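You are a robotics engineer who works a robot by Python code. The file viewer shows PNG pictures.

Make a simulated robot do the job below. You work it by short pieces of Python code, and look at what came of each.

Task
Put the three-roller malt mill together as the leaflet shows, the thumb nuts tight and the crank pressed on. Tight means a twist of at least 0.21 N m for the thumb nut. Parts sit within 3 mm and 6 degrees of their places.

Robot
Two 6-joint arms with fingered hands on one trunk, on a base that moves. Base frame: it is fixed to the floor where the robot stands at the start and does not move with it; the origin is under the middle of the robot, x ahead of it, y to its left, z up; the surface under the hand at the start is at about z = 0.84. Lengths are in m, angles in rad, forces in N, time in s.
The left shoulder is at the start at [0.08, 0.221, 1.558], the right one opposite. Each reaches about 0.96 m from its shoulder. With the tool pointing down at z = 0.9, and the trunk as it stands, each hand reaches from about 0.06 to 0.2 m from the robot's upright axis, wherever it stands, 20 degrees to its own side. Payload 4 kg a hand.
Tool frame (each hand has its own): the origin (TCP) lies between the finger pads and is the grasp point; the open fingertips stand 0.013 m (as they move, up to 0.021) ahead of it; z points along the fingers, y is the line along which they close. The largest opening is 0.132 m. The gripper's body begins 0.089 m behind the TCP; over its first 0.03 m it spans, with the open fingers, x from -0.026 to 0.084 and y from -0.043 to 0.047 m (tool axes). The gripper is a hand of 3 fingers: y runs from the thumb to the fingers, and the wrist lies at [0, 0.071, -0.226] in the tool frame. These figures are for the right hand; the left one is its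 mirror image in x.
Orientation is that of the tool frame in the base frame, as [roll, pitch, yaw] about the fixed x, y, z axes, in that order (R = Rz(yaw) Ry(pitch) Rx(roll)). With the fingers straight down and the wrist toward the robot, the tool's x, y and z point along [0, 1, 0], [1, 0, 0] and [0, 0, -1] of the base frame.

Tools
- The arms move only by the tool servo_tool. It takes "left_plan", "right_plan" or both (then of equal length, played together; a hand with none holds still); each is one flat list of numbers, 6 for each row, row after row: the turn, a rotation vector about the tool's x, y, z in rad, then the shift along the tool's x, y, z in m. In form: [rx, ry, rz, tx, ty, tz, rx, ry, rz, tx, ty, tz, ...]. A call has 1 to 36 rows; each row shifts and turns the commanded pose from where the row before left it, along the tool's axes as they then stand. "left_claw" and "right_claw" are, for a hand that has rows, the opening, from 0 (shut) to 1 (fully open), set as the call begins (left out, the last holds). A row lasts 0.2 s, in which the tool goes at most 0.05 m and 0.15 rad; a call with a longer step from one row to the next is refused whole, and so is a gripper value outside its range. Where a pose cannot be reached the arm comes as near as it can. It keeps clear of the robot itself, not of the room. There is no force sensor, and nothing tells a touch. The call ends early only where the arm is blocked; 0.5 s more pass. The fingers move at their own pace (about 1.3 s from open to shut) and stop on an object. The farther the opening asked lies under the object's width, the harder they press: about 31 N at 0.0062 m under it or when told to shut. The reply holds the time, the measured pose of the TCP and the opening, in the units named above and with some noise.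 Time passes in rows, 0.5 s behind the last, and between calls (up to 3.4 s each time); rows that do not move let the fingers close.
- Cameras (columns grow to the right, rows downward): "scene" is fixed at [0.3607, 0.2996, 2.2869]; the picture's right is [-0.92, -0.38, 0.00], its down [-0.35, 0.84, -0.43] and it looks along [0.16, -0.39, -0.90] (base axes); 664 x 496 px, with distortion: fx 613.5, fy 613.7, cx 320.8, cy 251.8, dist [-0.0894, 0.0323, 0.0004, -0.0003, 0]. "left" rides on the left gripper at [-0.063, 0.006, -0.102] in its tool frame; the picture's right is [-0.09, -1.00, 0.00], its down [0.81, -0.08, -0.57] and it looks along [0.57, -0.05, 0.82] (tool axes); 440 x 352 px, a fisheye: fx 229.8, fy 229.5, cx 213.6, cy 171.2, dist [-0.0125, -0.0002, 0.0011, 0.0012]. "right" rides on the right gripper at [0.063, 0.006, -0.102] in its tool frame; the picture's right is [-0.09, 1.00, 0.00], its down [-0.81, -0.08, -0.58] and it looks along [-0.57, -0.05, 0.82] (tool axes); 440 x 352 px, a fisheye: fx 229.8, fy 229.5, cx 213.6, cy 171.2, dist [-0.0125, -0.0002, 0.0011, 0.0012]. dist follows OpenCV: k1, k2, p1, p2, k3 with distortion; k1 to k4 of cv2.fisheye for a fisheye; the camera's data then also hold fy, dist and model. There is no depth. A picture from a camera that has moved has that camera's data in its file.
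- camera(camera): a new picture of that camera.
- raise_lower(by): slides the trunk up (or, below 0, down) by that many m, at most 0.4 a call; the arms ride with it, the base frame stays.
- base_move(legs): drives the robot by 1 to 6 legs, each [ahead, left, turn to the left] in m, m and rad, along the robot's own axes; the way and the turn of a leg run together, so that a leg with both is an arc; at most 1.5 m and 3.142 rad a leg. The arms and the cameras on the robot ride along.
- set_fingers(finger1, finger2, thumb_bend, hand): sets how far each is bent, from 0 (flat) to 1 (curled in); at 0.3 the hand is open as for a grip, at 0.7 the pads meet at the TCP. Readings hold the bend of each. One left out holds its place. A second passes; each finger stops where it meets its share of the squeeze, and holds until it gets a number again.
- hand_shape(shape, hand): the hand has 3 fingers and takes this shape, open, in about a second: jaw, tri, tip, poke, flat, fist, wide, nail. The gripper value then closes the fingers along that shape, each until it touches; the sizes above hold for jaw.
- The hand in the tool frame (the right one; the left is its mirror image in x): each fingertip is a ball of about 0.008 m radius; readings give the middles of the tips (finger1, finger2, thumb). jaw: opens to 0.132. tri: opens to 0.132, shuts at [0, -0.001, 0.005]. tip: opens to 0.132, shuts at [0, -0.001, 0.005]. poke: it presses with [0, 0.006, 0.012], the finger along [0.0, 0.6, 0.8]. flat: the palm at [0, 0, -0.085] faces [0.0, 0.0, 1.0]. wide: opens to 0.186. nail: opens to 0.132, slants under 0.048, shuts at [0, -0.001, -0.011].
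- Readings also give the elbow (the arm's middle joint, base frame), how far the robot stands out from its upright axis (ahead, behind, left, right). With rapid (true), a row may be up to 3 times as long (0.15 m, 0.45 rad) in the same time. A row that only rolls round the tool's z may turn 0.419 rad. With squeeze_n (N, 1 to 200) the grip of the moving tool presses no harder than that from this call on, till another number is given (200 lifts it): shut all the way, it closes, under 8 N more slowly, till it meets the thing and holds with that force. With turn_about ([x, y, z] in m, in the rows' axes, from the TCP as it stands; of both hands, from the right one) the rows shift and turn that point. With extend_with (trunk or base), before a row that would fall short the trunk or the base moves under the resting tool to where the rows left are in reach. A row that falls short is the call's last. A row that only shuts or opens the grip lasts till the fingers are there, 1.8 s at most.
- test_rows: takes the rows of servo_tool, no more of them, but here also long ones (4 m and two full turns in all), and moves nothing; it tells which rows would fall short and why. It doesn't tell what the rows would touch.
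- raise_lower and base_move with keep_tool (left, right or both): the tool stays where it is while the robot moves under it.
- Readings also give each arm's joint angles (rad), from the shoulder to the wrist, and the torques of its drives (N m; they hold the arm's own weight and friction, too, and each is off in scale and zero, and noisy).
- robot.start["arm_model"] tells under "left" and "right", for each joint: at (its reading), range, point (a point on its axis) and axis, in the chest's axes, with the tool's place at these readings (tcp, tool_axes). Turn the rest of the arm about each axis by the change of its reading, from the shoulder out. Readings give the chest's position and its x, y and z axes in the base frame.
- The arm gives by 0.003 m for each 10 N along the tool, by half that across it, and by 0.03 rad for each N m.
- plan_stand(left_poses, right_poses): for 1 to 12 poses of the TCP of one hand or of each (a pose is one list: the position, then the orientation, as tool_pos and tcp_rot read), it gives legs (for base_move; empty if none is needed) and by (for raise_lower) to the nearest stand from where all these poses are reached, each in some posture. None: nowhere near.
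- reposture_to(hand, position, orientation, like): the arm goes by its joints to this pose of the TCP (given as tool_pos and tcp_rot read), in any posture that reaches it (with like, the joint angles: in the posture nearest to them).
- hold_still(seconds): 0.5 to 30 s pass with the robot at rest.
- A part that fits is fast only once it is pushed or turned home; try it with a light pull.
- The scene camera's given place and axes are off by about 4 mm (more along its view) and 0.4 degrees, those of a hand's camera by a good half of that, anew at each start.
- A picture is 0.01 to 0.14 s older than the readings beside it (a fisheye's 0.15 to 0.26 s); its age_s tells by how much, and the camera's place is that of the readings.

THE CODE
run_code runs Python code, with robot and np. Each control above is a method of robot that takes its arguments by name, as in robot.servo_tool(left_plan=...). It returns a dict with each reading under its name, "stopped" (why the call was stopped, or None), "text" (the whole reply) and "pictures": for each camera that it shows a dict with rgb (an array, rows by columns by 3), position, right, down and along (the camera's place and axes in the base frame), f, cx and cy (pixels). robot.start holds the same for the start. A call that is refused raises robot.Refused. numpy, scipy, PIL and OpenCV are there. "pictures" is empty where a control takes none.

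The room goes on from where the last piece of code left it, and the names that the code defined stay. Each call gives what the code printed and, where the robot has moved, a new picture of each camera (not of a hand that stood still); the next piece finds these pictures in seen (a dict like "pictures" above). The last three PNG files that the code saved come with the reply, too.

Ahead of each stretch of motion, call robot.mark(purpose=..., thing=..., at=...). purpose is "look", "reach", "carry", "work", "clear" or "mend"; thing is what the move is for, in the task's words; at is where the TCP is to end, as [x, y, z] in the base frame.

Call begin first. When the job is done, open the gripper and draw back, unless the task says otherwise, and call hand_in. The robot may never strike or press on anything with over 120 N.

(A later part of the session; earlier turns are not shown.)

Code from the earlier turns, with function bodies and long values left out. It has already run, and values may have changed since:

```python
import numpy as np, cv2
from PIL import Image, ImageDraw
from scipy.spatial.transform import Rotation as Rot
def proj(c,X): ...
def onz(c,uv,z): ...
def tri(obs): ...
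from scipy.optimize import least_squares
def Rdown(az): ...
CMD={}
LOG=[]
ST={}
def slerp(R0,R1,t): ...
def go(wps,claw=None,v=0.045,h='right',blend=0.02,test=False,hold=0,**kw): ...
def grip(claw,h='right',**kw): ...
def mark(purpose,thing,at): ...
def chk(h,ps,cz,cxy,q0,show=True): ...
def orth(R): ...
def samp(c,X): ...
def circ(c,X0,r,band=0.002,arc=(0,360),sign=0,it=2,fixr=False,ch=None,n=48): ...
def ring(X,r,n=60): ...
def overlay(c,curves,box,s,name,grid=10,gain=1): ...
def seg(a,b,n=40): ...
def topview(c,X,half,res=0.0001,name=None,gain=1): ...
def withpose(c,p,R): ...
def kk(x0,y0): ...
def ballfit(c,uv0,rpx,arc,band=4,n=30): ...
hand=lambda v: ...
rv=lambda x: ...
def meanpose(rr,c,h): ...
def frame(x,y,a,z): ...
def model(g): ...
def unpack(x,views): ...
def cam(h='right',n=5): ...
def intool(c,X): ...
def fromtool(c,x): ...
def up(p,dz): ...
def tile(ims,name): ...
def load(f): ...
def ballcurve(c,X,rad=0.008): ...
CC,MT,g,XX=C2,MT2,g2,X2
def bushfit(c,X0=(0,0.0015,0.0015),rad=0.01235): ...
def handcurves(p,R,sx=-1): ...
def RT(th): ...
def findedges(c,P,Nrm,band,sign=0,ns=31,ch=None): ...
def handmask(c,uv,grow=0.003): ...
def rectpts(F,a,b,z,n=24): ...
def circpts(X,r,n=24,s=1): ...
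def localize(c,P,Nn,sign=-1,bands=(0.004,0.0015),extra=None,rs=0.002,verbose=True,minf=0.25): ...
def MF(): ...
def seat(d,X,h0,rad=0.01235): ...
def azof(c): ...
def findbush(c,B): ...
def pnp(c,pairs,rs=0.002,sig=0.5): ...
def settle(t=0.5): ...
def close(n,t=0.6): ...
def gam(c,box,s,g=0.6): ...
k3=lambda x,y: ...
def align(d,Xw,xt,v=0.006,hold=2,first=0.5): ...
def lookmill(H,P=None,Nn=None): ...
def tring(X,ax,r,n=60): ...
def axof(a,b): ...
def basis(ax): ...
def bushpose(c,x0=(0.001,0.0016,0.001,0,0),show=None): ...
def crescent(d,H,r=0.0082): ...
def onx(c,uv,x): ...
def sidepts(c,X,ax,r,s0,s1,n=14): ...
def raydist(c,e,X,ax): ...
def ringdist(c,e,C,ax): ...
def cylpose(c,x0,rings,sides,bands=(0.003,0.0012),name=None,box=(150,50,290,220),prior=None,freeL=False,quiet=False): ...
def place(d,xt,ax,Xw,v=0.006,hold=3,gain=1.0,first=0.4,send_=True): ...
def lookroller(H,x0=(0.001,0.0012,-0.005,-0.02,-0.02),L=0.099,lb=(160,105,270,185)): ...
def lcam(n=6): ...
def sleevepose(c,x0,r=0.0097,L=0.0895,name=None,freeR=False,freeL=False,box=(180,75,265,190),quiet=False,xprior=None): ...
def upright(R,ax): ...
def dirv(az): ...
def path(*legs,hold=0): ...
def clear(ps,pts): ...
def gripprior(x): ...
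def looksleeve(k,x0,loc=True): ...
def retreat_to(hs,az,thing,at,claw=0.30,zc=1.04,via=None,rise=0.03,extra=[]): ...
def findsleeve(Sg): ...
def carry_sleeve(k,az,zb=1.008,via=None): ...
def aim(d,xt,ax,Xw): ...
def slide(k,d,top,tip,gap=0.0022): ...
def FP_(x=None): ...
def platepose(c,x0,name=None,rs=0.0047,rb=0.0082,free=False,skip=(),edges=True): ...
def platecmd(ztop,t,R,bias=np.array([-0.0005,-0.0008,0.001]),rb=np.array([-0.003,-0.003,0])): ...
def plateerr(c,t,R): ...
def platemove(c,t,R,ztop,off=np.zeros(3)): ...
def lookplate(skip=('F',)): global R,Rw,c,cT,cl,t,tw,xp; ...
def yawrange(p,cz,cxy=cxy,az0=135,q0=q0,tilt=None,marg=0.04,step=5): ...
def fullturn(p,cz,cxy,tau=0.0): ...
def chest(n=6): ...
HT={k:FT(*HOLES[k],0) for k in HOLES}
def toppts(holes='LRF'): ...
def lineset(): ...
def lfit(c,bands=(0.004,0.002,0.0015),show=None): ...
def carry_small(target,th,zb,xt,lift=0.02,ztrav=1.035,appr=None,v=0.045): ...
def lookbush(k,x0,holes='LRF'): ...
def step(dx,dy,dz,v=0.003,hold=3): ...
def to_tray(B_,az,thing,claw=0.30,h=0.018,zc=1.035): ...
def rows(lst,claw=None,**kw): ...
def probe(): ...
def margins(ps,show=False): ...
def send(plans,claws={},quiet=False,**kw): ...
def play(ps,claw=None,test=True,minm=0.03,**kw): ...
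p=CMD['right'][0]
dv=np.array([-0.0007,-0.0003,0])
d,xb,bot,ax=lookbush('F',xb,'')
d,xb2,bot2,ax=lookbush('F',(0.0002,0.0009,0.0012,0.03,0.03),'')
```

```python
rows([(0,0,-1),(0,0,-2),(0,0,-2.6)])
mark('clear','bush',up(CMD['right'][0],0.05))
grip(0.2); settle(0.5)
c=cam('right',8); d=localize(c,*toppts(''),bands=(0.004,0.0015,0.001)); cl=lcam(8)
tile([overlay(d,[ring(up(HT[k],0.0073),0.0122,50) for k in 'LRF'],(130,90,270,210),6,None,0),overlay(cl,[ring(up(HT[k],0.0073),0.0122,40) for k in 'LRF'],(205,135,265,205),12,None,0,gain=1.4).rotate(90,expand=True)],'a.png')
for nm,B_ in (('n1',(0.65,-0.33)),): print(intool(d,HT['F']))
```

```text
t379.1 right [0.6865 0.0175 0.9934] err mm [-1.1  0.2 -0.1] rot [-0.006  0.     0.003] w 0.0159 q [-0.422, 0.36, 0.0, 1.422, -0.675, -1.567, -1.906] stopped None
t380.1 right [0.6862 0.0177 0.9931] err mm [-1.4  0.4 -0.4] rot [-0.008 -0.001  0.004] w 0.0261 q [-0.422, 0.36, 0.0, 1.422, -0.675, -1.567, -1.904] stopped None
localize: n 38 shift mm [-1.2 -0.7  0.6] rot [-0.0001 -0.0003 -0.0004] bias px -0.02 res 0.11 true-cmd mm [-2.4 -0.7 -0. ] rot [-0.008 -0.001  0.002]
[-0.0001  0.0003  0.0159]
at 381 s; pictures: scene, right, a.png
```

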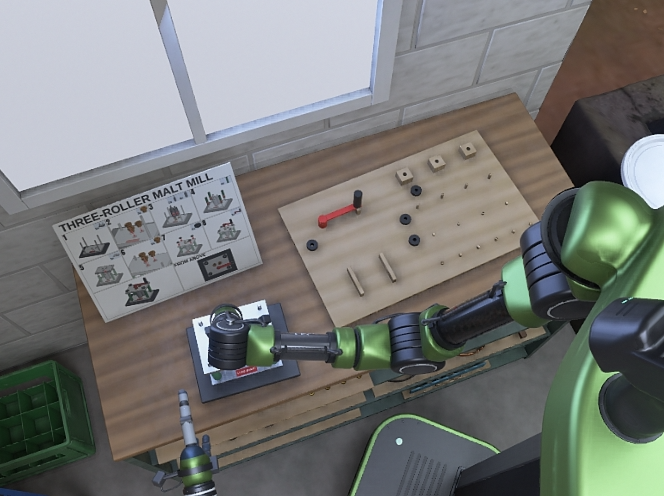

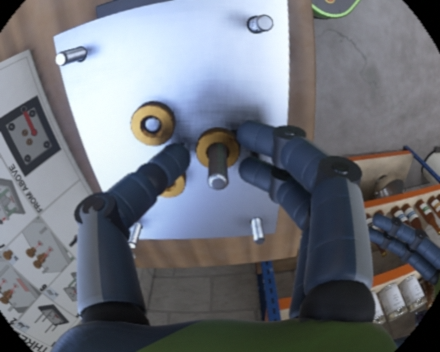

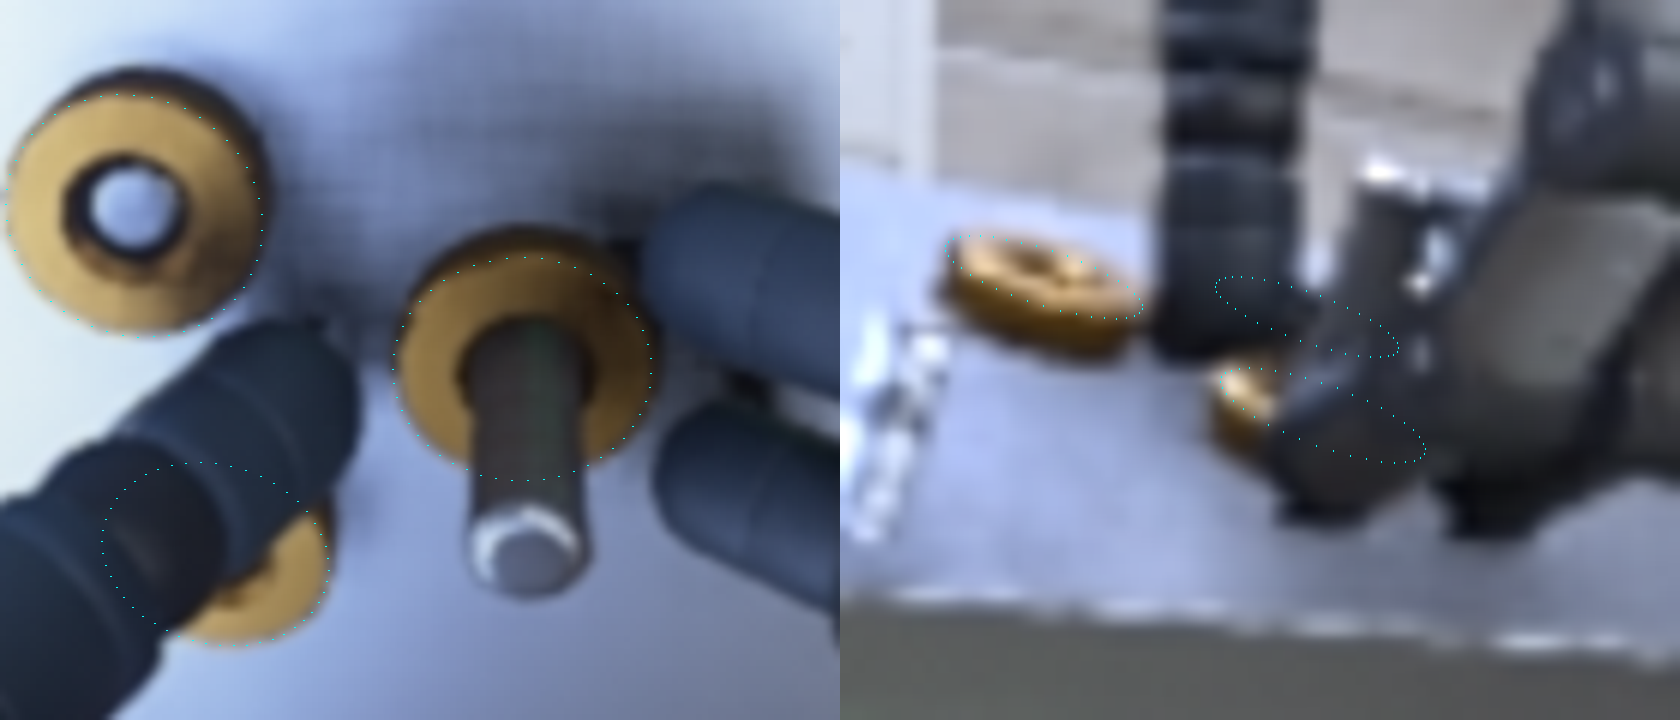

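```python
N1=np.array([0.65,-0.33,0.869]); print(onz(CC['S'],[312.5,245],0.869))
ps=to_tray(N1,132,'thumb nut',zc=1.042); print(len(ps),margins(ps))
k=next(i for i,q in enumerate(ps) if q[0][2]>1.005)
play(ps,0.27)
c=cam('right',8); gam(c,(120,60,320,220),5,0.7).save('a.png')
```

```text
[ 0.6475 -0.3199  0.869 ]
18 0.35141123974999466
t385.1 right [ 0.6483 -0.3307  0.8862] err mm [-0.7 -0.7  0.2] rot [-0.001 -0.003 -0.   ] w 0.0355 q [0.321, 0.185, 0.0, 1.358, -0.401, -0.946, -2.491] stopped None
at 385 s; pictures: scene, right, a.png
```

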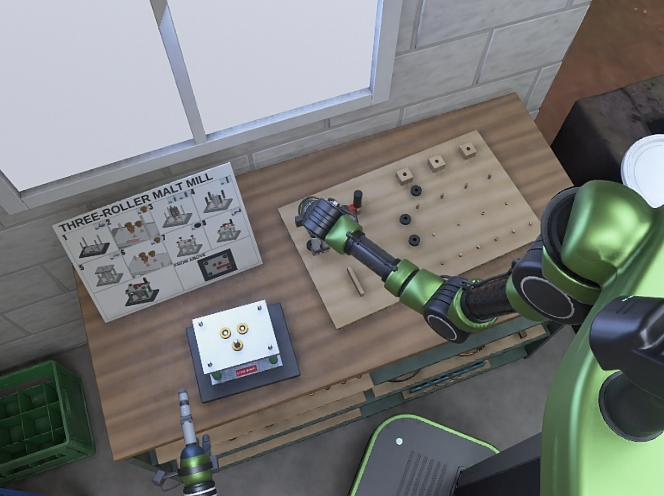

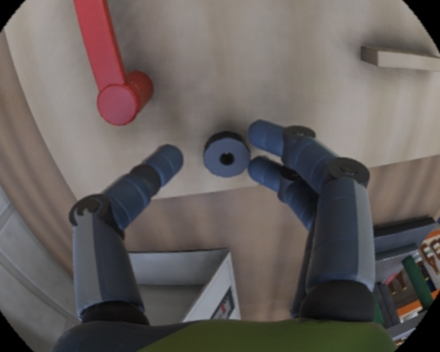

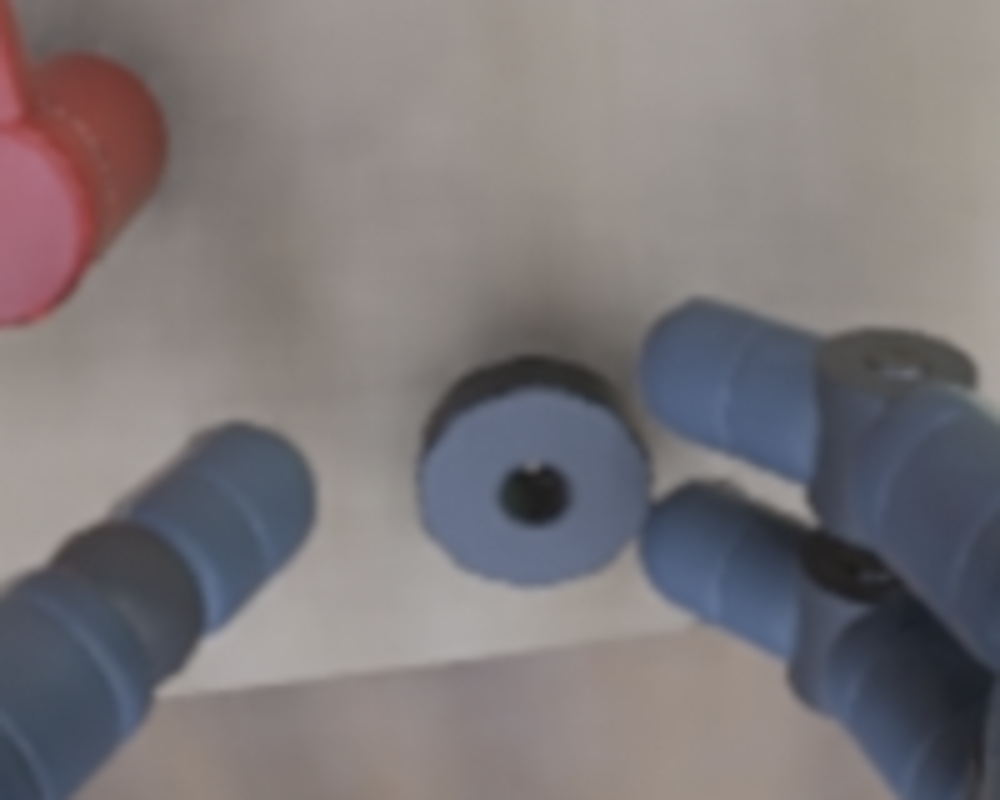

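```python
cN1=c
X=onz(c,[226.5,157.5],0.869)
X1,r1,e1=circ(c,X,0.0148,band=0.002,ch=(-.3,-.3,1)); print(X1,r1,e1)
X1,r1,e1=circ(c,X,0.0148,band=0.002,ch=(1,0,-1)); print(X1,r1,e1)
X2,r2,e2=circ(c,X1,0.0043,band=0.0015,sign=1); print(X2,r2,e2,intool(c,X2))
overlay(dict(c,rgb=255*(c['rgb']/255)**0.6),[ring(X1,r1),ring(X2,r2,24)]+[ring(up(X1,-h),r1,90) for h in (0.013,)],(195,120,260,185),14,'a.png',0)
tv=topview(c,X1,0.02,0.00005,gain=1.5); Image.fromarray(tv).save('b.png')
```

```text
[ 0.6525 -0.3195  0.869 ] 0.015429472325458453 0.10222082781148044
[ 0.653  -0.3189  0.869 ] 0.01444692179036403 0.12467555405801188
[ 0.6533 -0.3187  0.869 ] 0.004568201347580873 0.07146380168257052 [-0.011   0.0057  0.0179]
at 385 s; pictures: a.png, b.png
```

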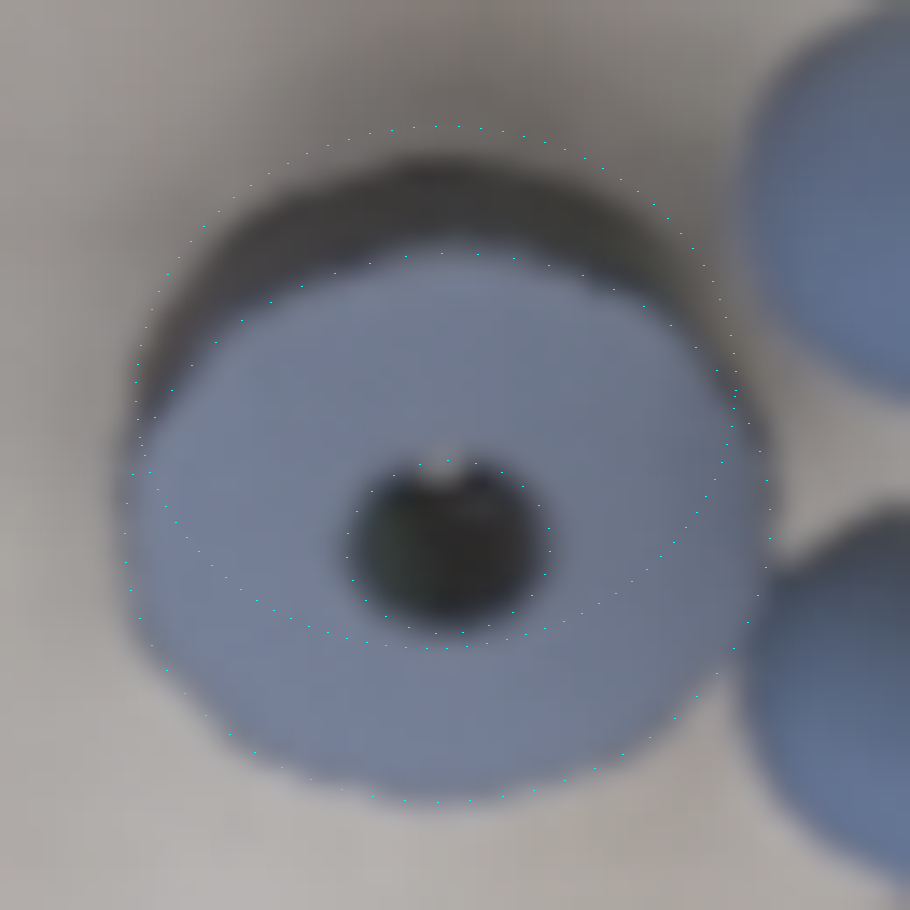

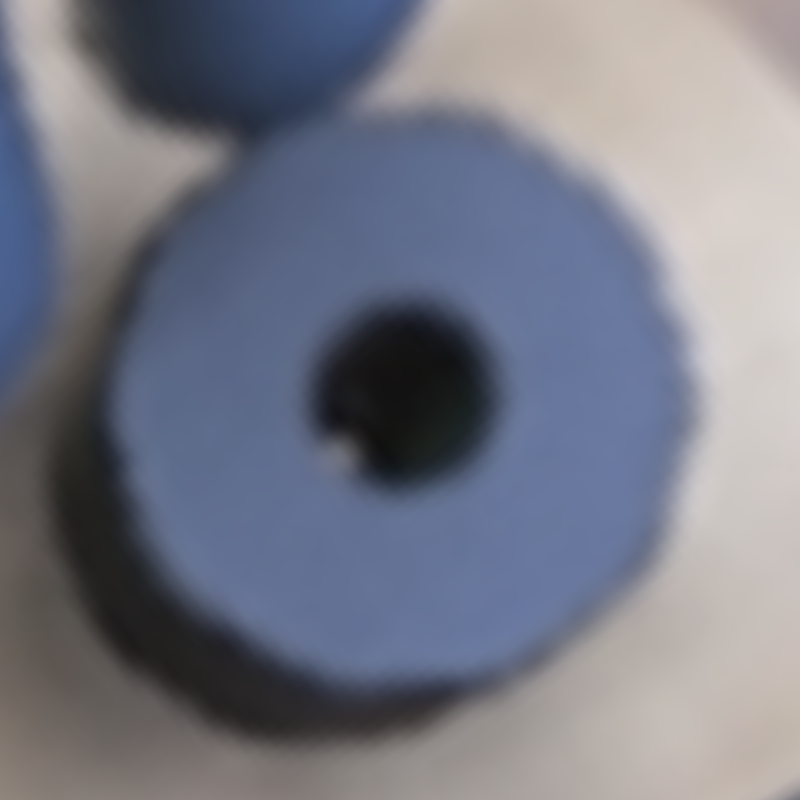

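```python
X=(X1+X2)/2
p=CMD['right'][0]; dp=X-fromtool(c,[0.0002,0.0012,0.002]); print(dp)
play(path(([(p+dp*[1,1,0.05],None),(p+dp,None)],0.007,0.002),hold=2),0.33)
c=cam('right',6); cT=withpose(c,*MT['right'])
def nuttop(c,x0,rr=0.01445):
    cT=withpose(c,*MT['right']); cT['tp']=(np.zeros(3),np.eye(3))
    Xb,rb,e=circ(cT,x0,0.0045,band=0.0025,sign=1,it=3); return Xb,rb,cT
Xb,rb,cT=nuttop(c,intool(c,X)); Xo,ro,e=circ(cT,Xb,0.0145,band=0.0015,ch=(1,0,-1),arc=(100,260)); print(Xb,rb,Xo,ro)
print(tri([(cN1,proj(cN1,X2)),(c,proj(cT,Xb))]))
overlay(dict(cT,rgb=255*(c['rgb']/255)**0.6),[ring(Xb,0.01445),ring(Xb,rb,24)],(170,110,270,200),9,'a.png',0)
```

```text
[ 0.0053  0.0107 -0.016 ]
t386.7 right [ 0.6546 -0.3219  0.8713] err mm [ 0.3 -2.6  1.3] rot [-0.001 -0.003 -0.   ] w 0.0428 q [0.297, 0.201, 0.0, 1.288, -0.431, -0.908, -2.438] stopped None
[0.0007 0.002  0.0024] 0.004725167332852923 [0.001  0.0021 0.0024] 0.01458257483105553
(array([ 0.6269, -0.3428,  0.9253]), [array([ 0.3, -0.7]), array([-0.4,  0.9])])
at 387 s; pictures: scene, right, a.png
```

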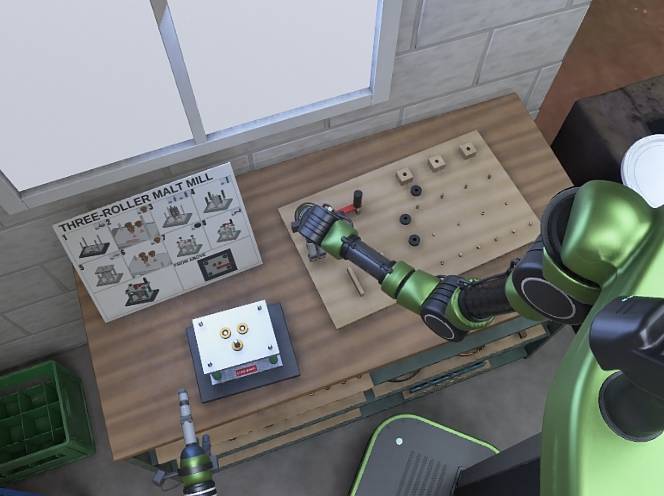

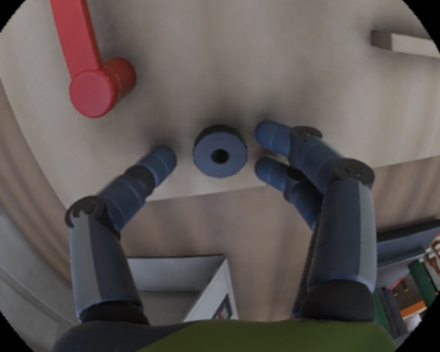

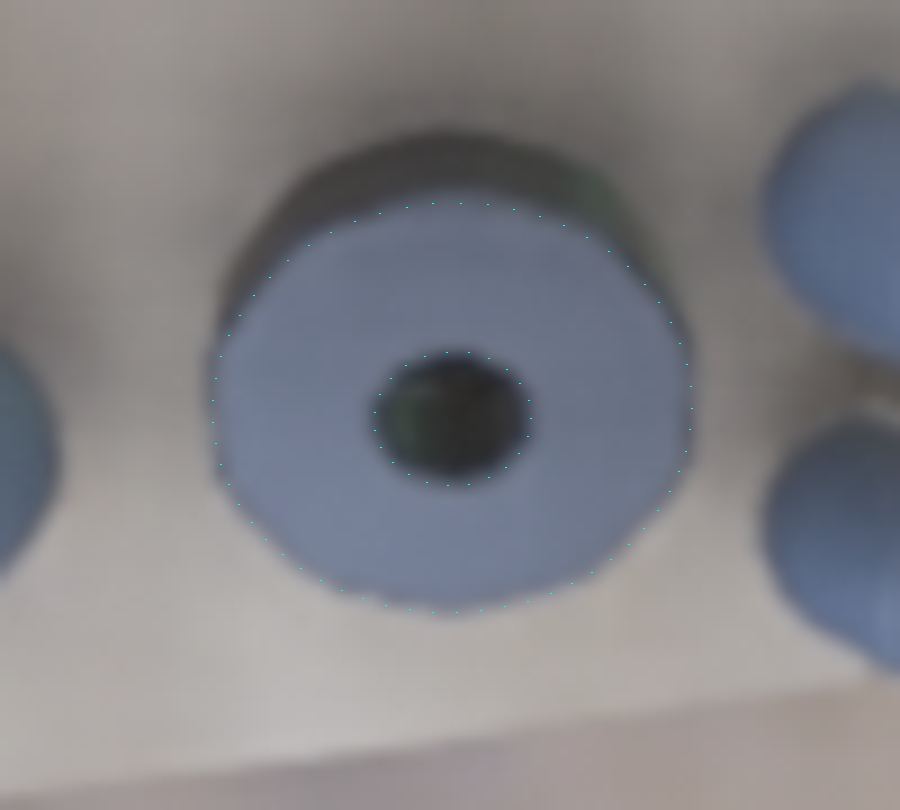

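```python
r=close(12)
c=cam('right',8); Xb,rb,cT=nuttop(c,Xb); Xo,ro,e=circ(cT,Xb,0.0145,band=0.0015,ch=(1,0,-1),arc=(110,250)); print(Xb,rb,Xo,ro)
T3=np.array(r['right_fingertips'])[:,:2]
s=least_squares(lambda x:np.linalg.norm(T3-x[:2],axis=1)-x[2],[0,0,0.02]); print('circle through tips',s.x)
overlay(dict(cT,rgb=255*(c['rgb']/255)**0.6),[ring(Xb,0.01445),ring(Xb,rb,24)],(170,110,270,200),9,'a.png',0)
```

```text
w 0.0214 [[0.0118, 0.0194, 0.0042], [-0.0115, 0.018, 0.0053], [0.0001, -0.0191, 0.0044]]
[-0.0007  0.0018  0.0024] 0.004766502310613231 [-0.0011  0.0016  0.0024] 0.01418885229394815
circle through tips [0.0012 0.0016 0.0207]
at 389 s; pictures: scene, right, a.png
```

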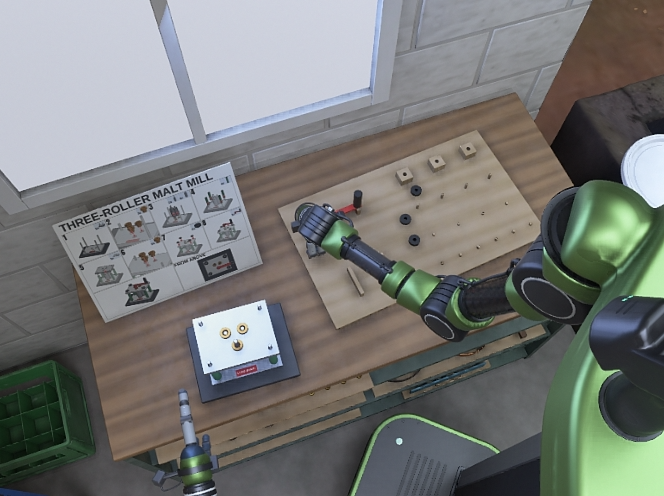

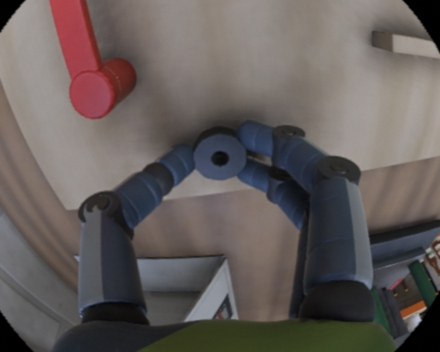

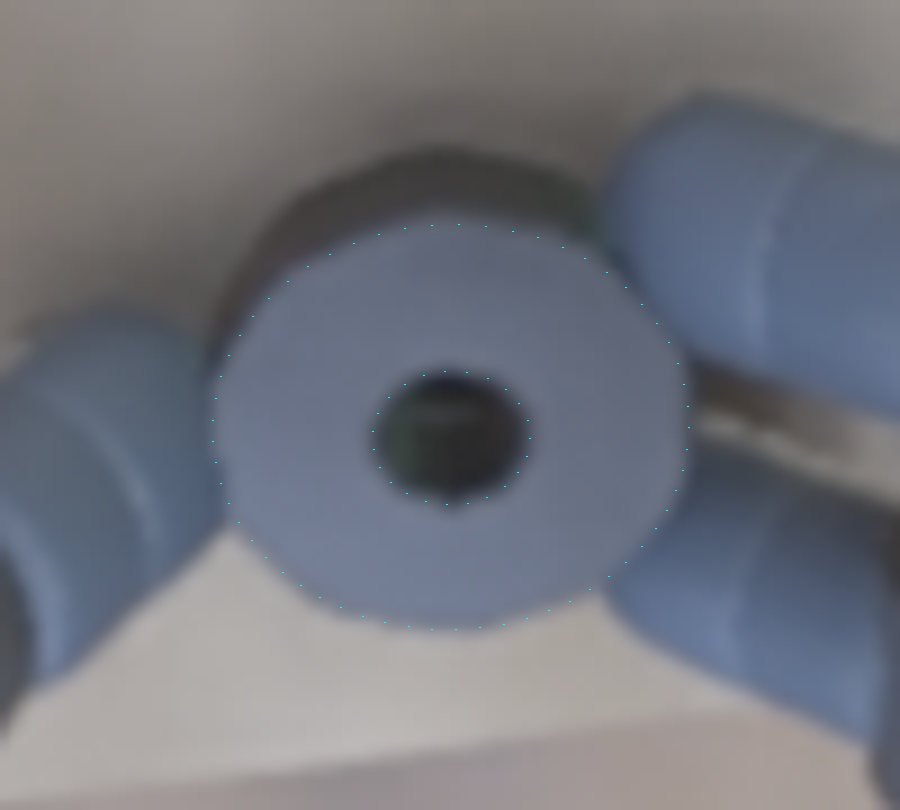

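```python
RT_={k:np.r_[HT[k][:2],0.9974] for k in('FL','FR','BL','BR')}
def carry_nut(k,az,xt,zb=1.0165,ztrav=1.04):
    p0,Rc=CMD['right']; Rr=Rdown(az); ph=np.r_[RT_[k][:2],zb]-Rr@np.array(xt)-np.array([-0.0015,-0.0008,0.0])
    u=(ph-p0)*[1,1,0]; L=np.linalg.norm(u); u/=L
    W=[(up(p0,0.07),None),(np.r_[(p0+u*L*0.3)[:2],ztrav-0.025],slerp(Rc,Rr,0.25)),(np.r_[(p0+u*L*0.65)[:2],ztrav],slerp(Rc,Rr,0.7)),(np.r_[(ph-u*0.012)[:2],ztrav],Rr),(up(ph,0.008),Rr)]
    return path(([(up(p0,0.014),None)],0.008,0),(W,0.045,0.012),([(ph,Rr)],0.008,0),hold=3)
def looknut(k,x0,NR=0.0142,H=0.014,name='a.png'):
    c=cam('right',8); d=localize(c,*toppts(''),bands=(0.004,0.0015,0.001))
    Xb,rb,cT=nuttop(c,x0); tw=fromtool(d,Xb)
    print('nut top in tool',Xb.round(4),'bore r %.4f'%rb,' top - rod top mm',((tw-RT_[k])*1000).round(1),'rod in tool',intool(d,RT_[k]).round(4))
    cl=lcam(10); u,v=proj(cl,(tw+HT[k])/2).round().astype(int)
    ims=[overlay(dict(d,rgb=255*(c['rgb']/255)**0.7),[ring(tw,NR),ring(tw,rb,24),ring(HT[k],0.0046,24)],(180,100,260,190),8,None,0),
         overlay(dict(cl,rgb=255*(cl['rgb']/255)**0.7),[ring(tw,NR,50),ring(up(tw,-H),0.008,30),ring(RT_[k],0.003,12),ring(HT[k],0.0046,16)],(u-26,v-28,u+26,v+28),14,None,0).rotate(90,expand=True)]
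    tile(ims,name); return d,Xb
xn=np.array([0.0004,0.0018,0.0005])
ps=carry_nut('FR',178,xn); print(len(ps),margins(ps))
mark('carry','thumb nut',up(HT['FR'],0.02)); play(ps)
d,xn=looknut('FR',xn)
```

```text
21 0.181090013557331
t393.3 right [ 0.6186 -0.005   1.0162] err mm [-1.2  0.1 -0.8] rot [-0.002 -0.    -0.001] w 0.0209 q [-0.346, 0.066, 0.0, 1.883, -0.253, -1.297, -2.773] stopped None
localize: n 55 shift mm [-1.1 -0.9  1. ] rot [ 0.      0.0027 -0.0029] bias px -0.07 res 0.06 true-cmd mm [-1.9 -0.7  0. ] rot [-0.002  0.002 -0.007]
nut top in tool [0.0002 0.0016 0.0005] bore r 0.0046  top - rod top mm [-0.2  0.2 19.1] rod in tool [0.0004 0.0014 0.0196]
at 393 s; pictures: scene, right, a.png
```

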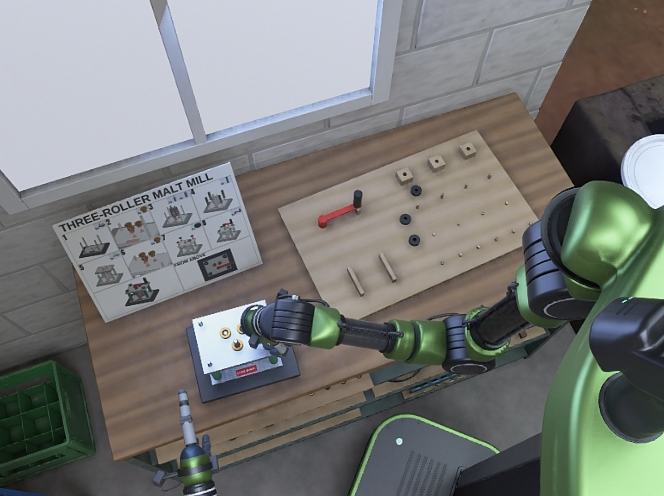

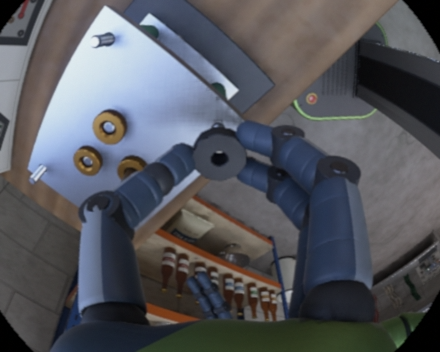

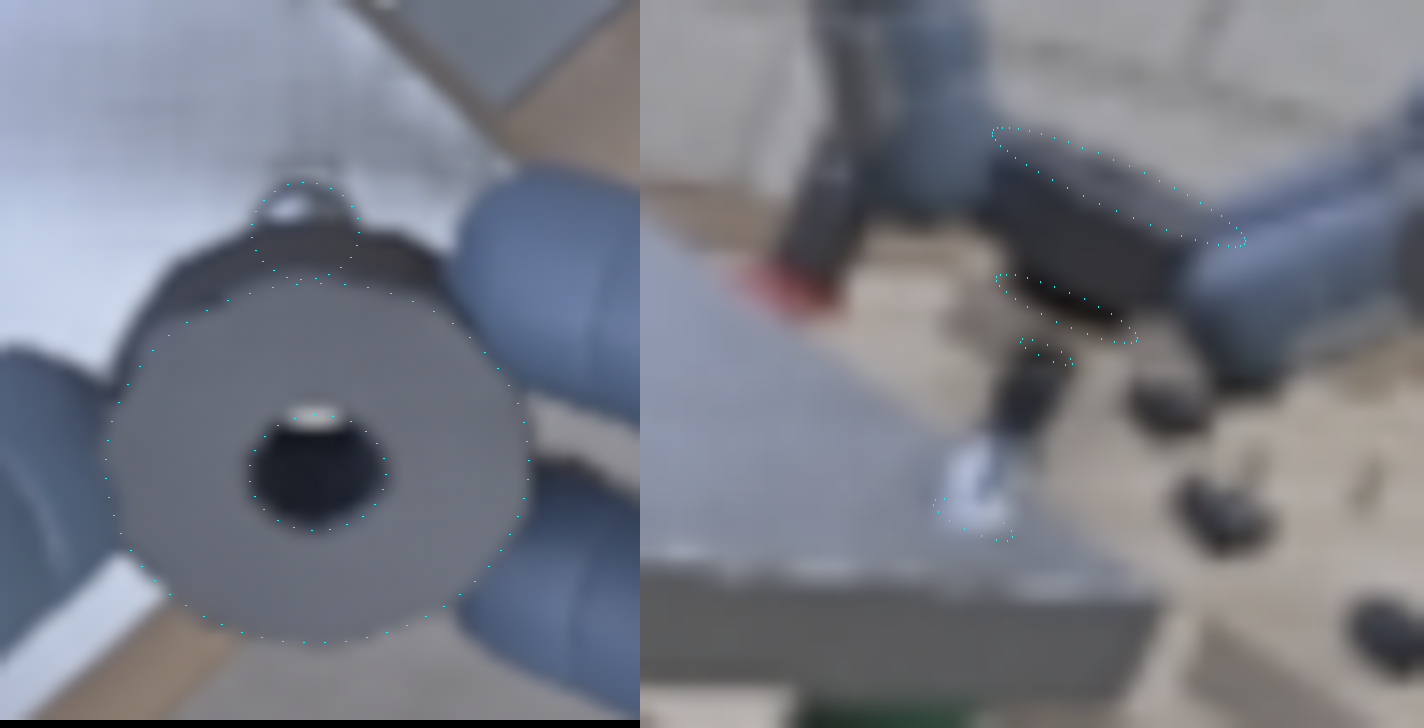

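```python
rows([(0.1,-0.1,-1.5),(0.2,-0.2,-3.5),(0.2,-0.2,-5.5),(0.2,-0.2,-7),(0.2,-0.2,-8.5),(0.2,-0.2,-9.5),(0.2,-0.2,-9.5),(0.2,-0.2,-9.5),(0.2,-0.2,-9.5)])
d,xn=looknut('FR',xn); print(ST['r']['right_joint torques'],LOG[-2][1]['right_joint torques'])
```

```text
t395.1 right [ 0.6191 -0.0055  1.0095] err mm [-0.9 -0.2  2. ] rot [ 0.001  0.001 -0.005] w 0.0216 q [-0.344, 0.066, 0.0, 1.866, -0.251, -1.276, -2.772] stopped None
localize: n 54 shift mm [-1.4 -1.   1.3] rot [ 0.      0.0018 -0.0004] bias px -0.17 res 0.05 true-cmd mm [-1.3 -0.9  3.4] rot [ 0.     0.001 -0.006]
nut top in tool [-0.0003  0.0016  0.0005] bore r 0.0046  top - rod top mm [ 0.7  0.4 13. ] rod in tool [0.0002 0.0022 0.0135]
[0.5, 7.58, 0.65, 4.72, -0.13, 0.16, 0.1] [0.35, 9.55, 0.26, 7.54, -0.15, 0.17, 0.06]
at 395 s; pictures: scene, right, a.png
```

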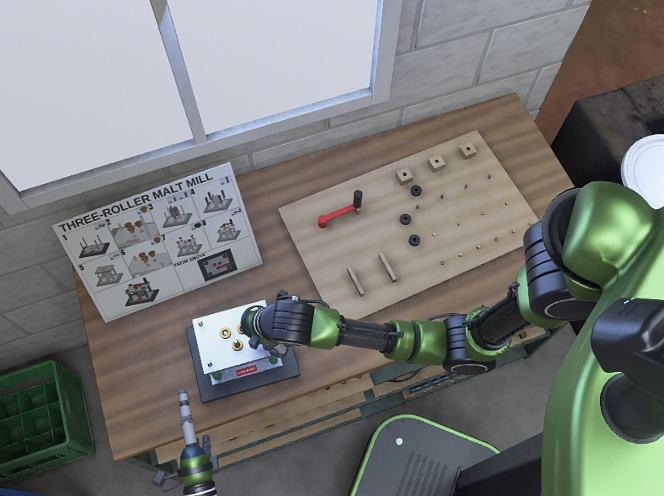

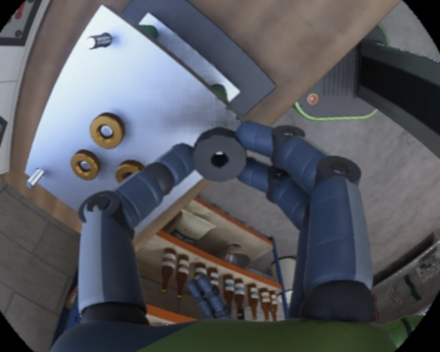

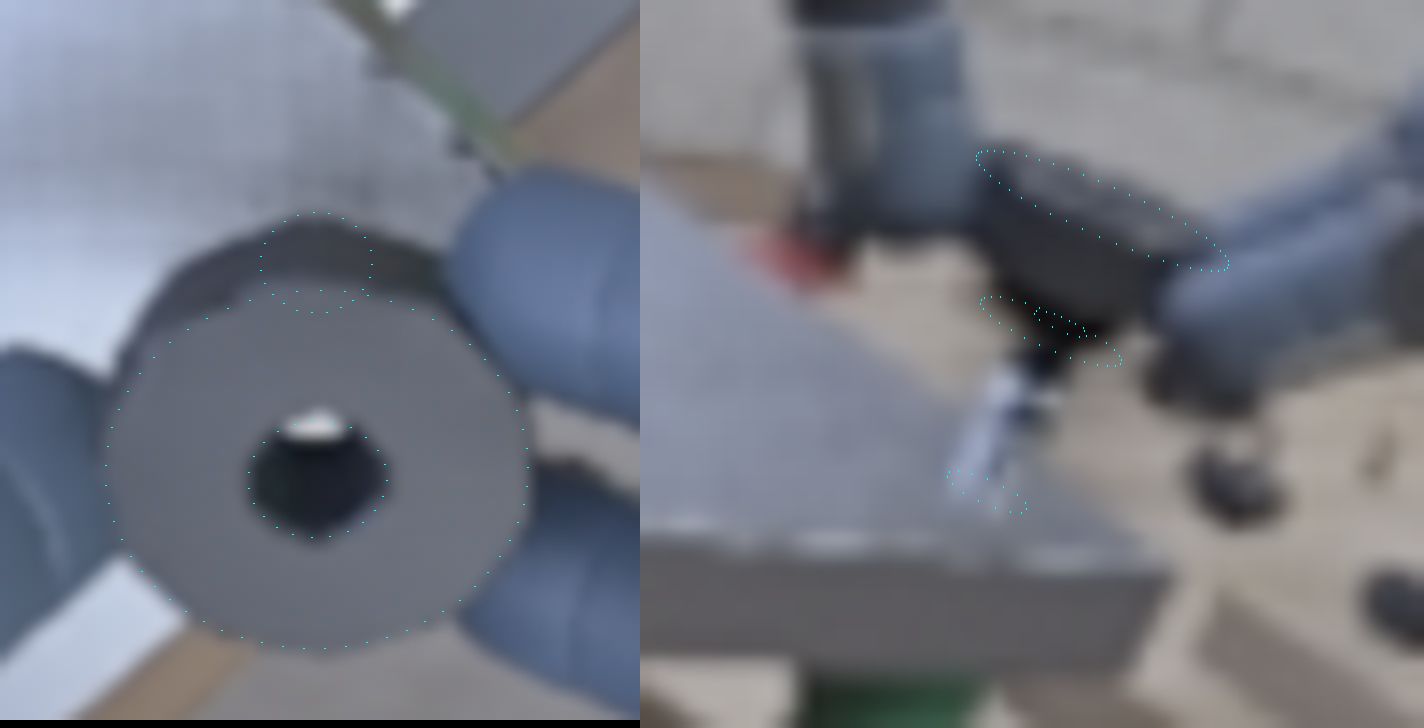

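```python
def azof_(R): return np.degrees(np.arctan2(R[1,1],R[0,1]))
def turnrows(deg,dz=0.0,xt=(0.0002,0.0017,0.005),w=0.14,start=None,dxy=(0,0)):
    "clockwise from above by deg about the vertical through tool point xt"
    p0,R0=CMD['right'] if start is None else start; xt=np.array(xt); C=p0+R0@xt; a=np.radians(deg)
    n=1
    prof=lambda n:np.minimum(1,np.minimum((np.arange(n)+1)/2.0,(n-np.arange(n))/2.0))
    while prof(n).sum()*w<abs(a): n+=1
    s=np.cumsum(prof(n))/prof(n).sum(); out=[]
    for f in s:
        Rr=Rot.from_rotvec([0,0,-a*f]).as_matrix()@R0; out.append((C+np.r_[dxy,dz]*f-Rr@xt,Rr))
    return out
ps=turnrows(73,-0.0004); print(len(ps),margins(ps))
mark('work','thumb nut',up(HT['FR'],0.015))
play(ps+[ps[-1]]*3)
d,xn=looknut('FR',xn); print(ST['r']['right_joint torques'])
```

```text
11 0.10830823983519844
t398.2 right [ 0.62   -0.0062  1.0068] err mm [ 1.1  0.9 -0.3] rot [-0.004 -0.001  0.008] w 0.0214 q [-0.438, 0.246, 0.0, 1.623, -0.742, -1.901, -1.641] stopped None
localize: n 38 shift mm [-1.2 -1.6  2.6] rot [-0.0003  0.0107  0.0008] bias px 0.01 res 0.08 true-cmd mm [-1.6 -0.2  1.8] rot [-0.007  0.009  0.007]
nut top in tool [0.0001 0.0016 0.0005] bore r 0.0046  top - rod top mm [ 0.3  0.6 11. ] rod in tool [0.0005 0.0012 0.0115]
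[0.62, 13.62, 0.6, 7.15, -0.42, 0.03, 0.09]
at 398 s; pictures: scene, right, a.png
```

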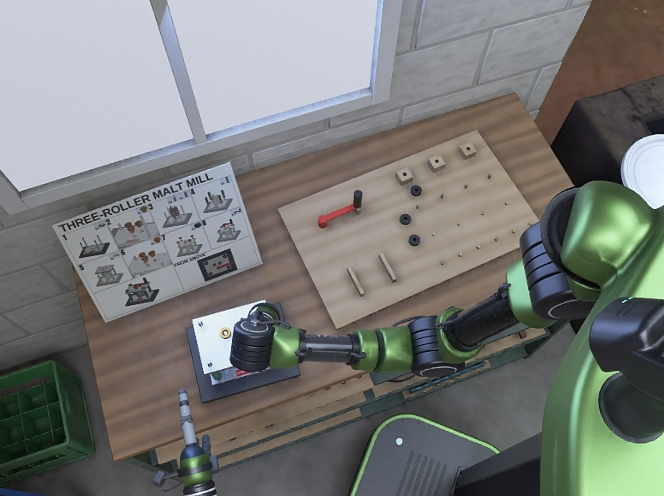

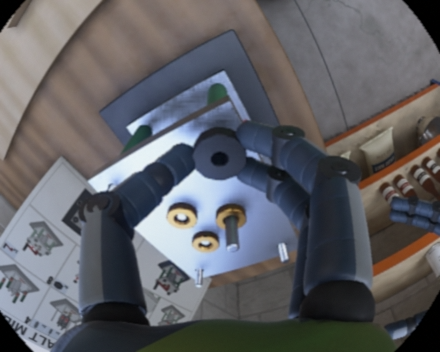

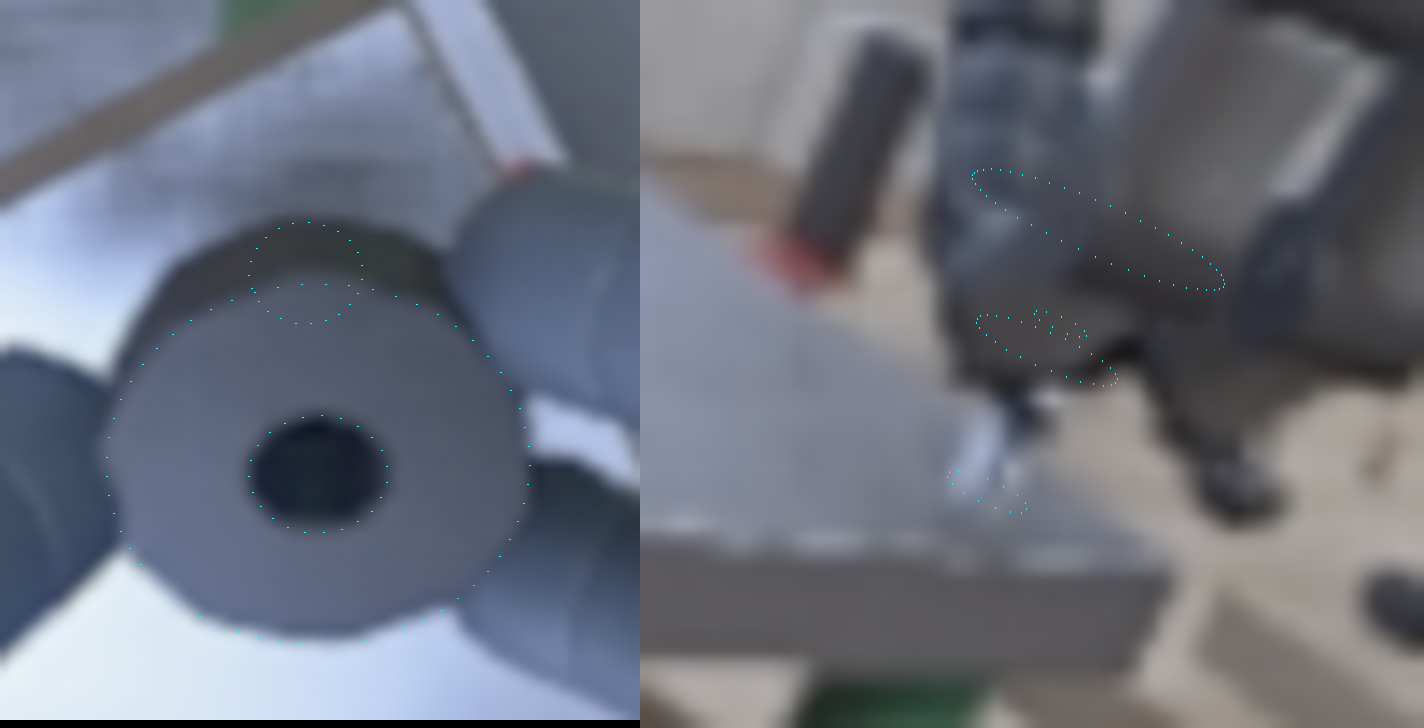

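```python
rows([(0,-0.2,-1.2),(0,-0.3,-2.4),(0,-0.3,-3.5),(0,-0.3,-3.5),(0,-0.3,-3.5),(0,-0.3,-3.5)])
d,xn=looknut('FR',xn); print(ST['r']['right_joint torques'])
```

```text
t399.9 right [ 0.6193 -0.006   1.0022] err mm [ 0.4  1.4 -1.4] rot [-0.004 -0.002 -0.004] w 0.0214 q [-0.438, 0.244, 0.0, 1.614, -0.74, -1.901, -1.628] stopped None
localize: n 36 shift mm [-1.9 -0.7  0.6] rot [-0.0013  0.001   0.0005] bias px 0.00 res 0.11 true-cmd mm [-2.   0.2 -0.2] rot [-0.007 -0.    -0.004]
nut top in tool [0.0004 0.0017 0.0005] bore r 0.0048  top - rod top mm [-0.4  0.7  5.4] rod in tool [0.0002 0.001  0.0059]
[0.5, 12.85, 0.51, 6.78, -0.4, -0.24, 0.09]
at 400 s; pictures: scene, right, a.png
```

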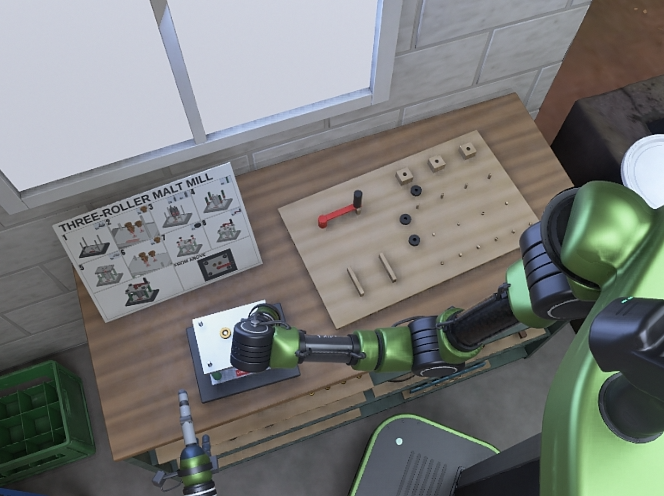

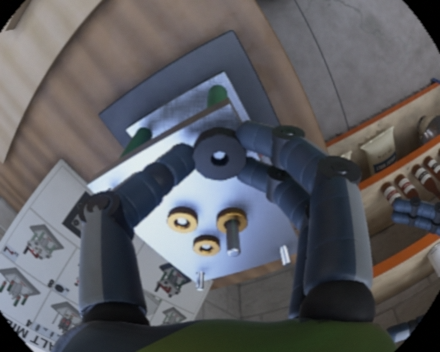

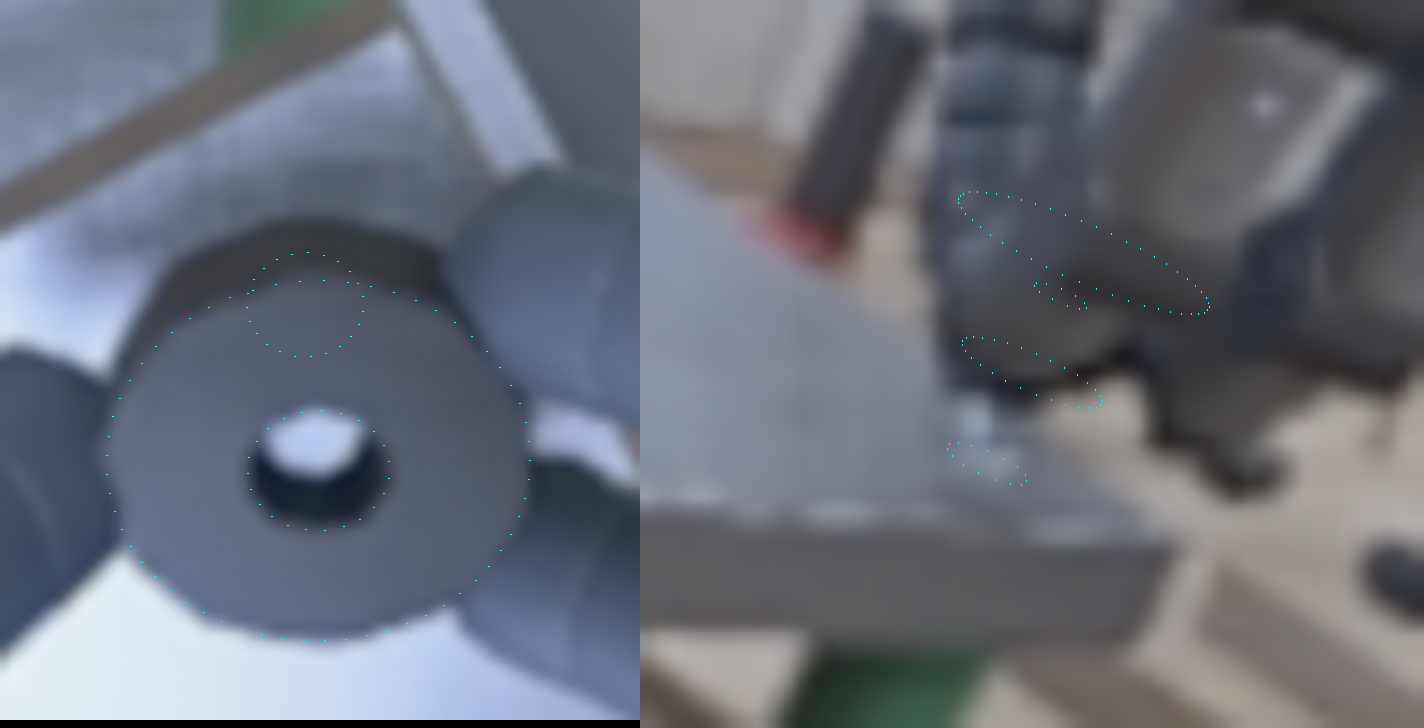

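```python
ps=turnrows(-75,-0.0045); p,Rc=ps[-1]; ps+=[(up(p,-0.001),Rc),(up(p,-0.002),Rc)]+[(up(p,-0.002),Rc)]*3
play(ps)
d,xn=looknut('FR',xn); print(ST['r']['right_joint torques'])
```

```text
t403.2 right [ 0.6191 -0.0036  0.9971] err mm [-0.9  2.   0. ] rot [-0.004 -0.006  0.001] w 0.0214 q [-0.339, 0.049, 0.0, 1.845, -0.229, -1.227, -2.806] stopped None
localize: n 50 shift mm [-2.  -1.9  0.8] rot [ 0.0001  0.001  -0.0006] bias px 0.00 res 0.08 true-cmd mm [-2.2 -0.5  0.9] rot [-0.004 -0.005  0.   ]
nut top in tool [-0.0006  0.0018  0.0005] bore r 0.0048  top - rod top mm [-0.5  0.7  0.1] rod in tool [0.0001 0.0013 0.0006]
[2.5, 8.65, 0.48, 7.38, -1.27, 0.07, -0.3]
at 403 s; pictures: scene, right, a.png
```

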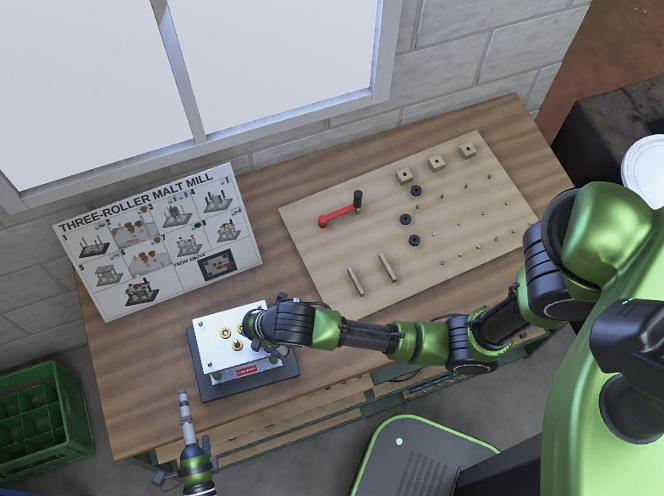

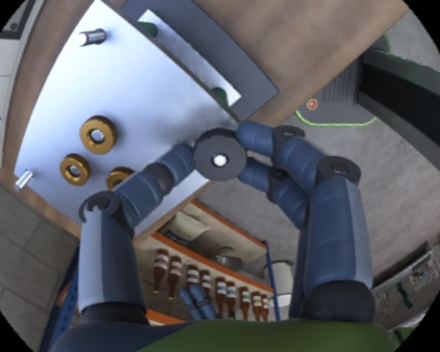

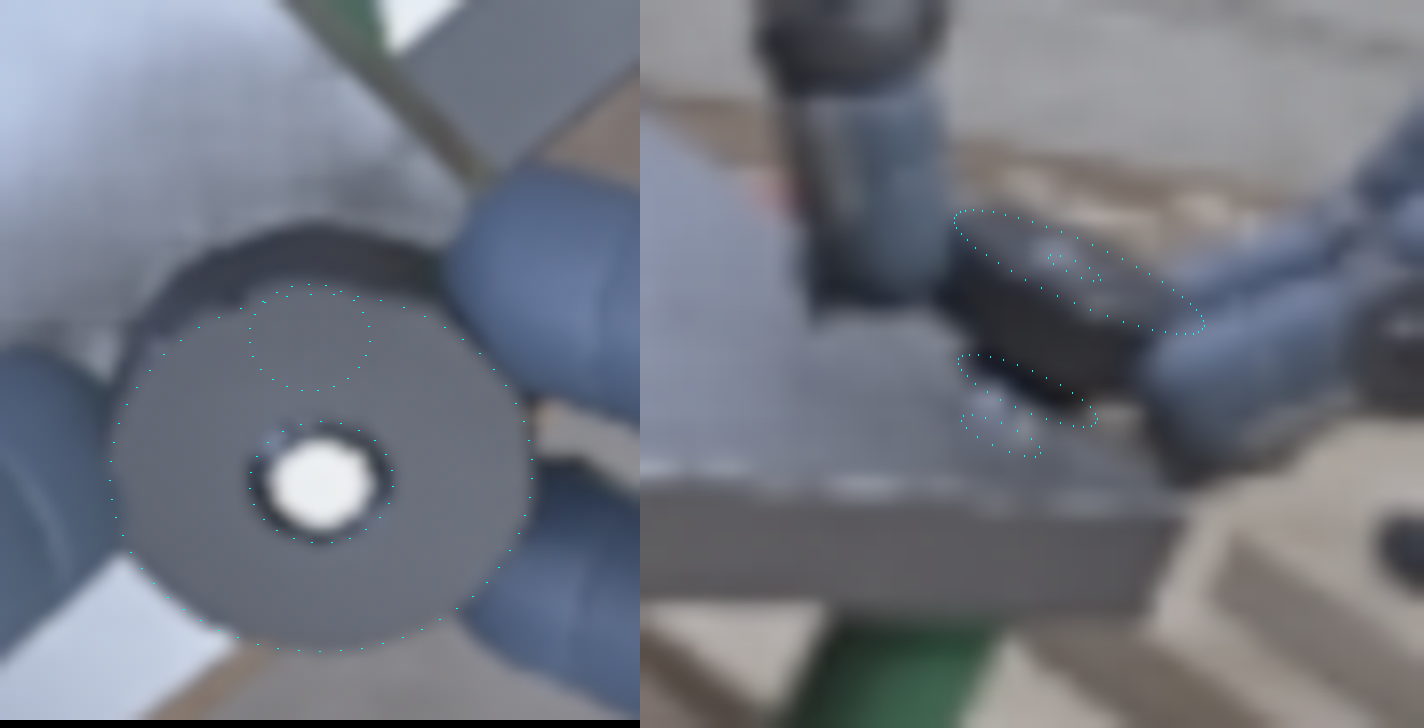

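```python
rows([(0,0.6,-0.8),(0,1.1,-1.8),(0,1.1,-2.8),(0,1.1,-3.4),(0,1.1,-3.4),(0,1.1,-3.4),(0,1.1,-3.4)])
d,xn=looknut('FR',xn); print(ST['r']['right_joint torques'])
```

```text
t404.7 right [ 0.6205 -0.0039  0.996 ] err mm [0.5 0.6 2.3] rot [-0.004 -0.006  0.001] w 0.0215 q [-0.34, 0.051, 0.0, 1.838, -0.23, -1.222, -2.805] stopped None
localize: n 49 shift mm [-2.5 -1.4  0.6] rot [-0.      0.0007 -0.0011] bias px -0.01 res 0.05 true-cmd mm [-2.1 -1.4  3.3] rot [-0.005 -0.006 -0.   ]
nut top in tool [-0.0009  0.0019  0.0005] bore r 0.0049  top - rod top mm [-0.4  1.3 -1. ] rod in tool [ 0.0004  0.0015 -0.0004]
[2.06, 7.09, 0.14, 4.71, -0.7, 0.25, -0.15]
at 405 s; pictures: scene, a.png
```

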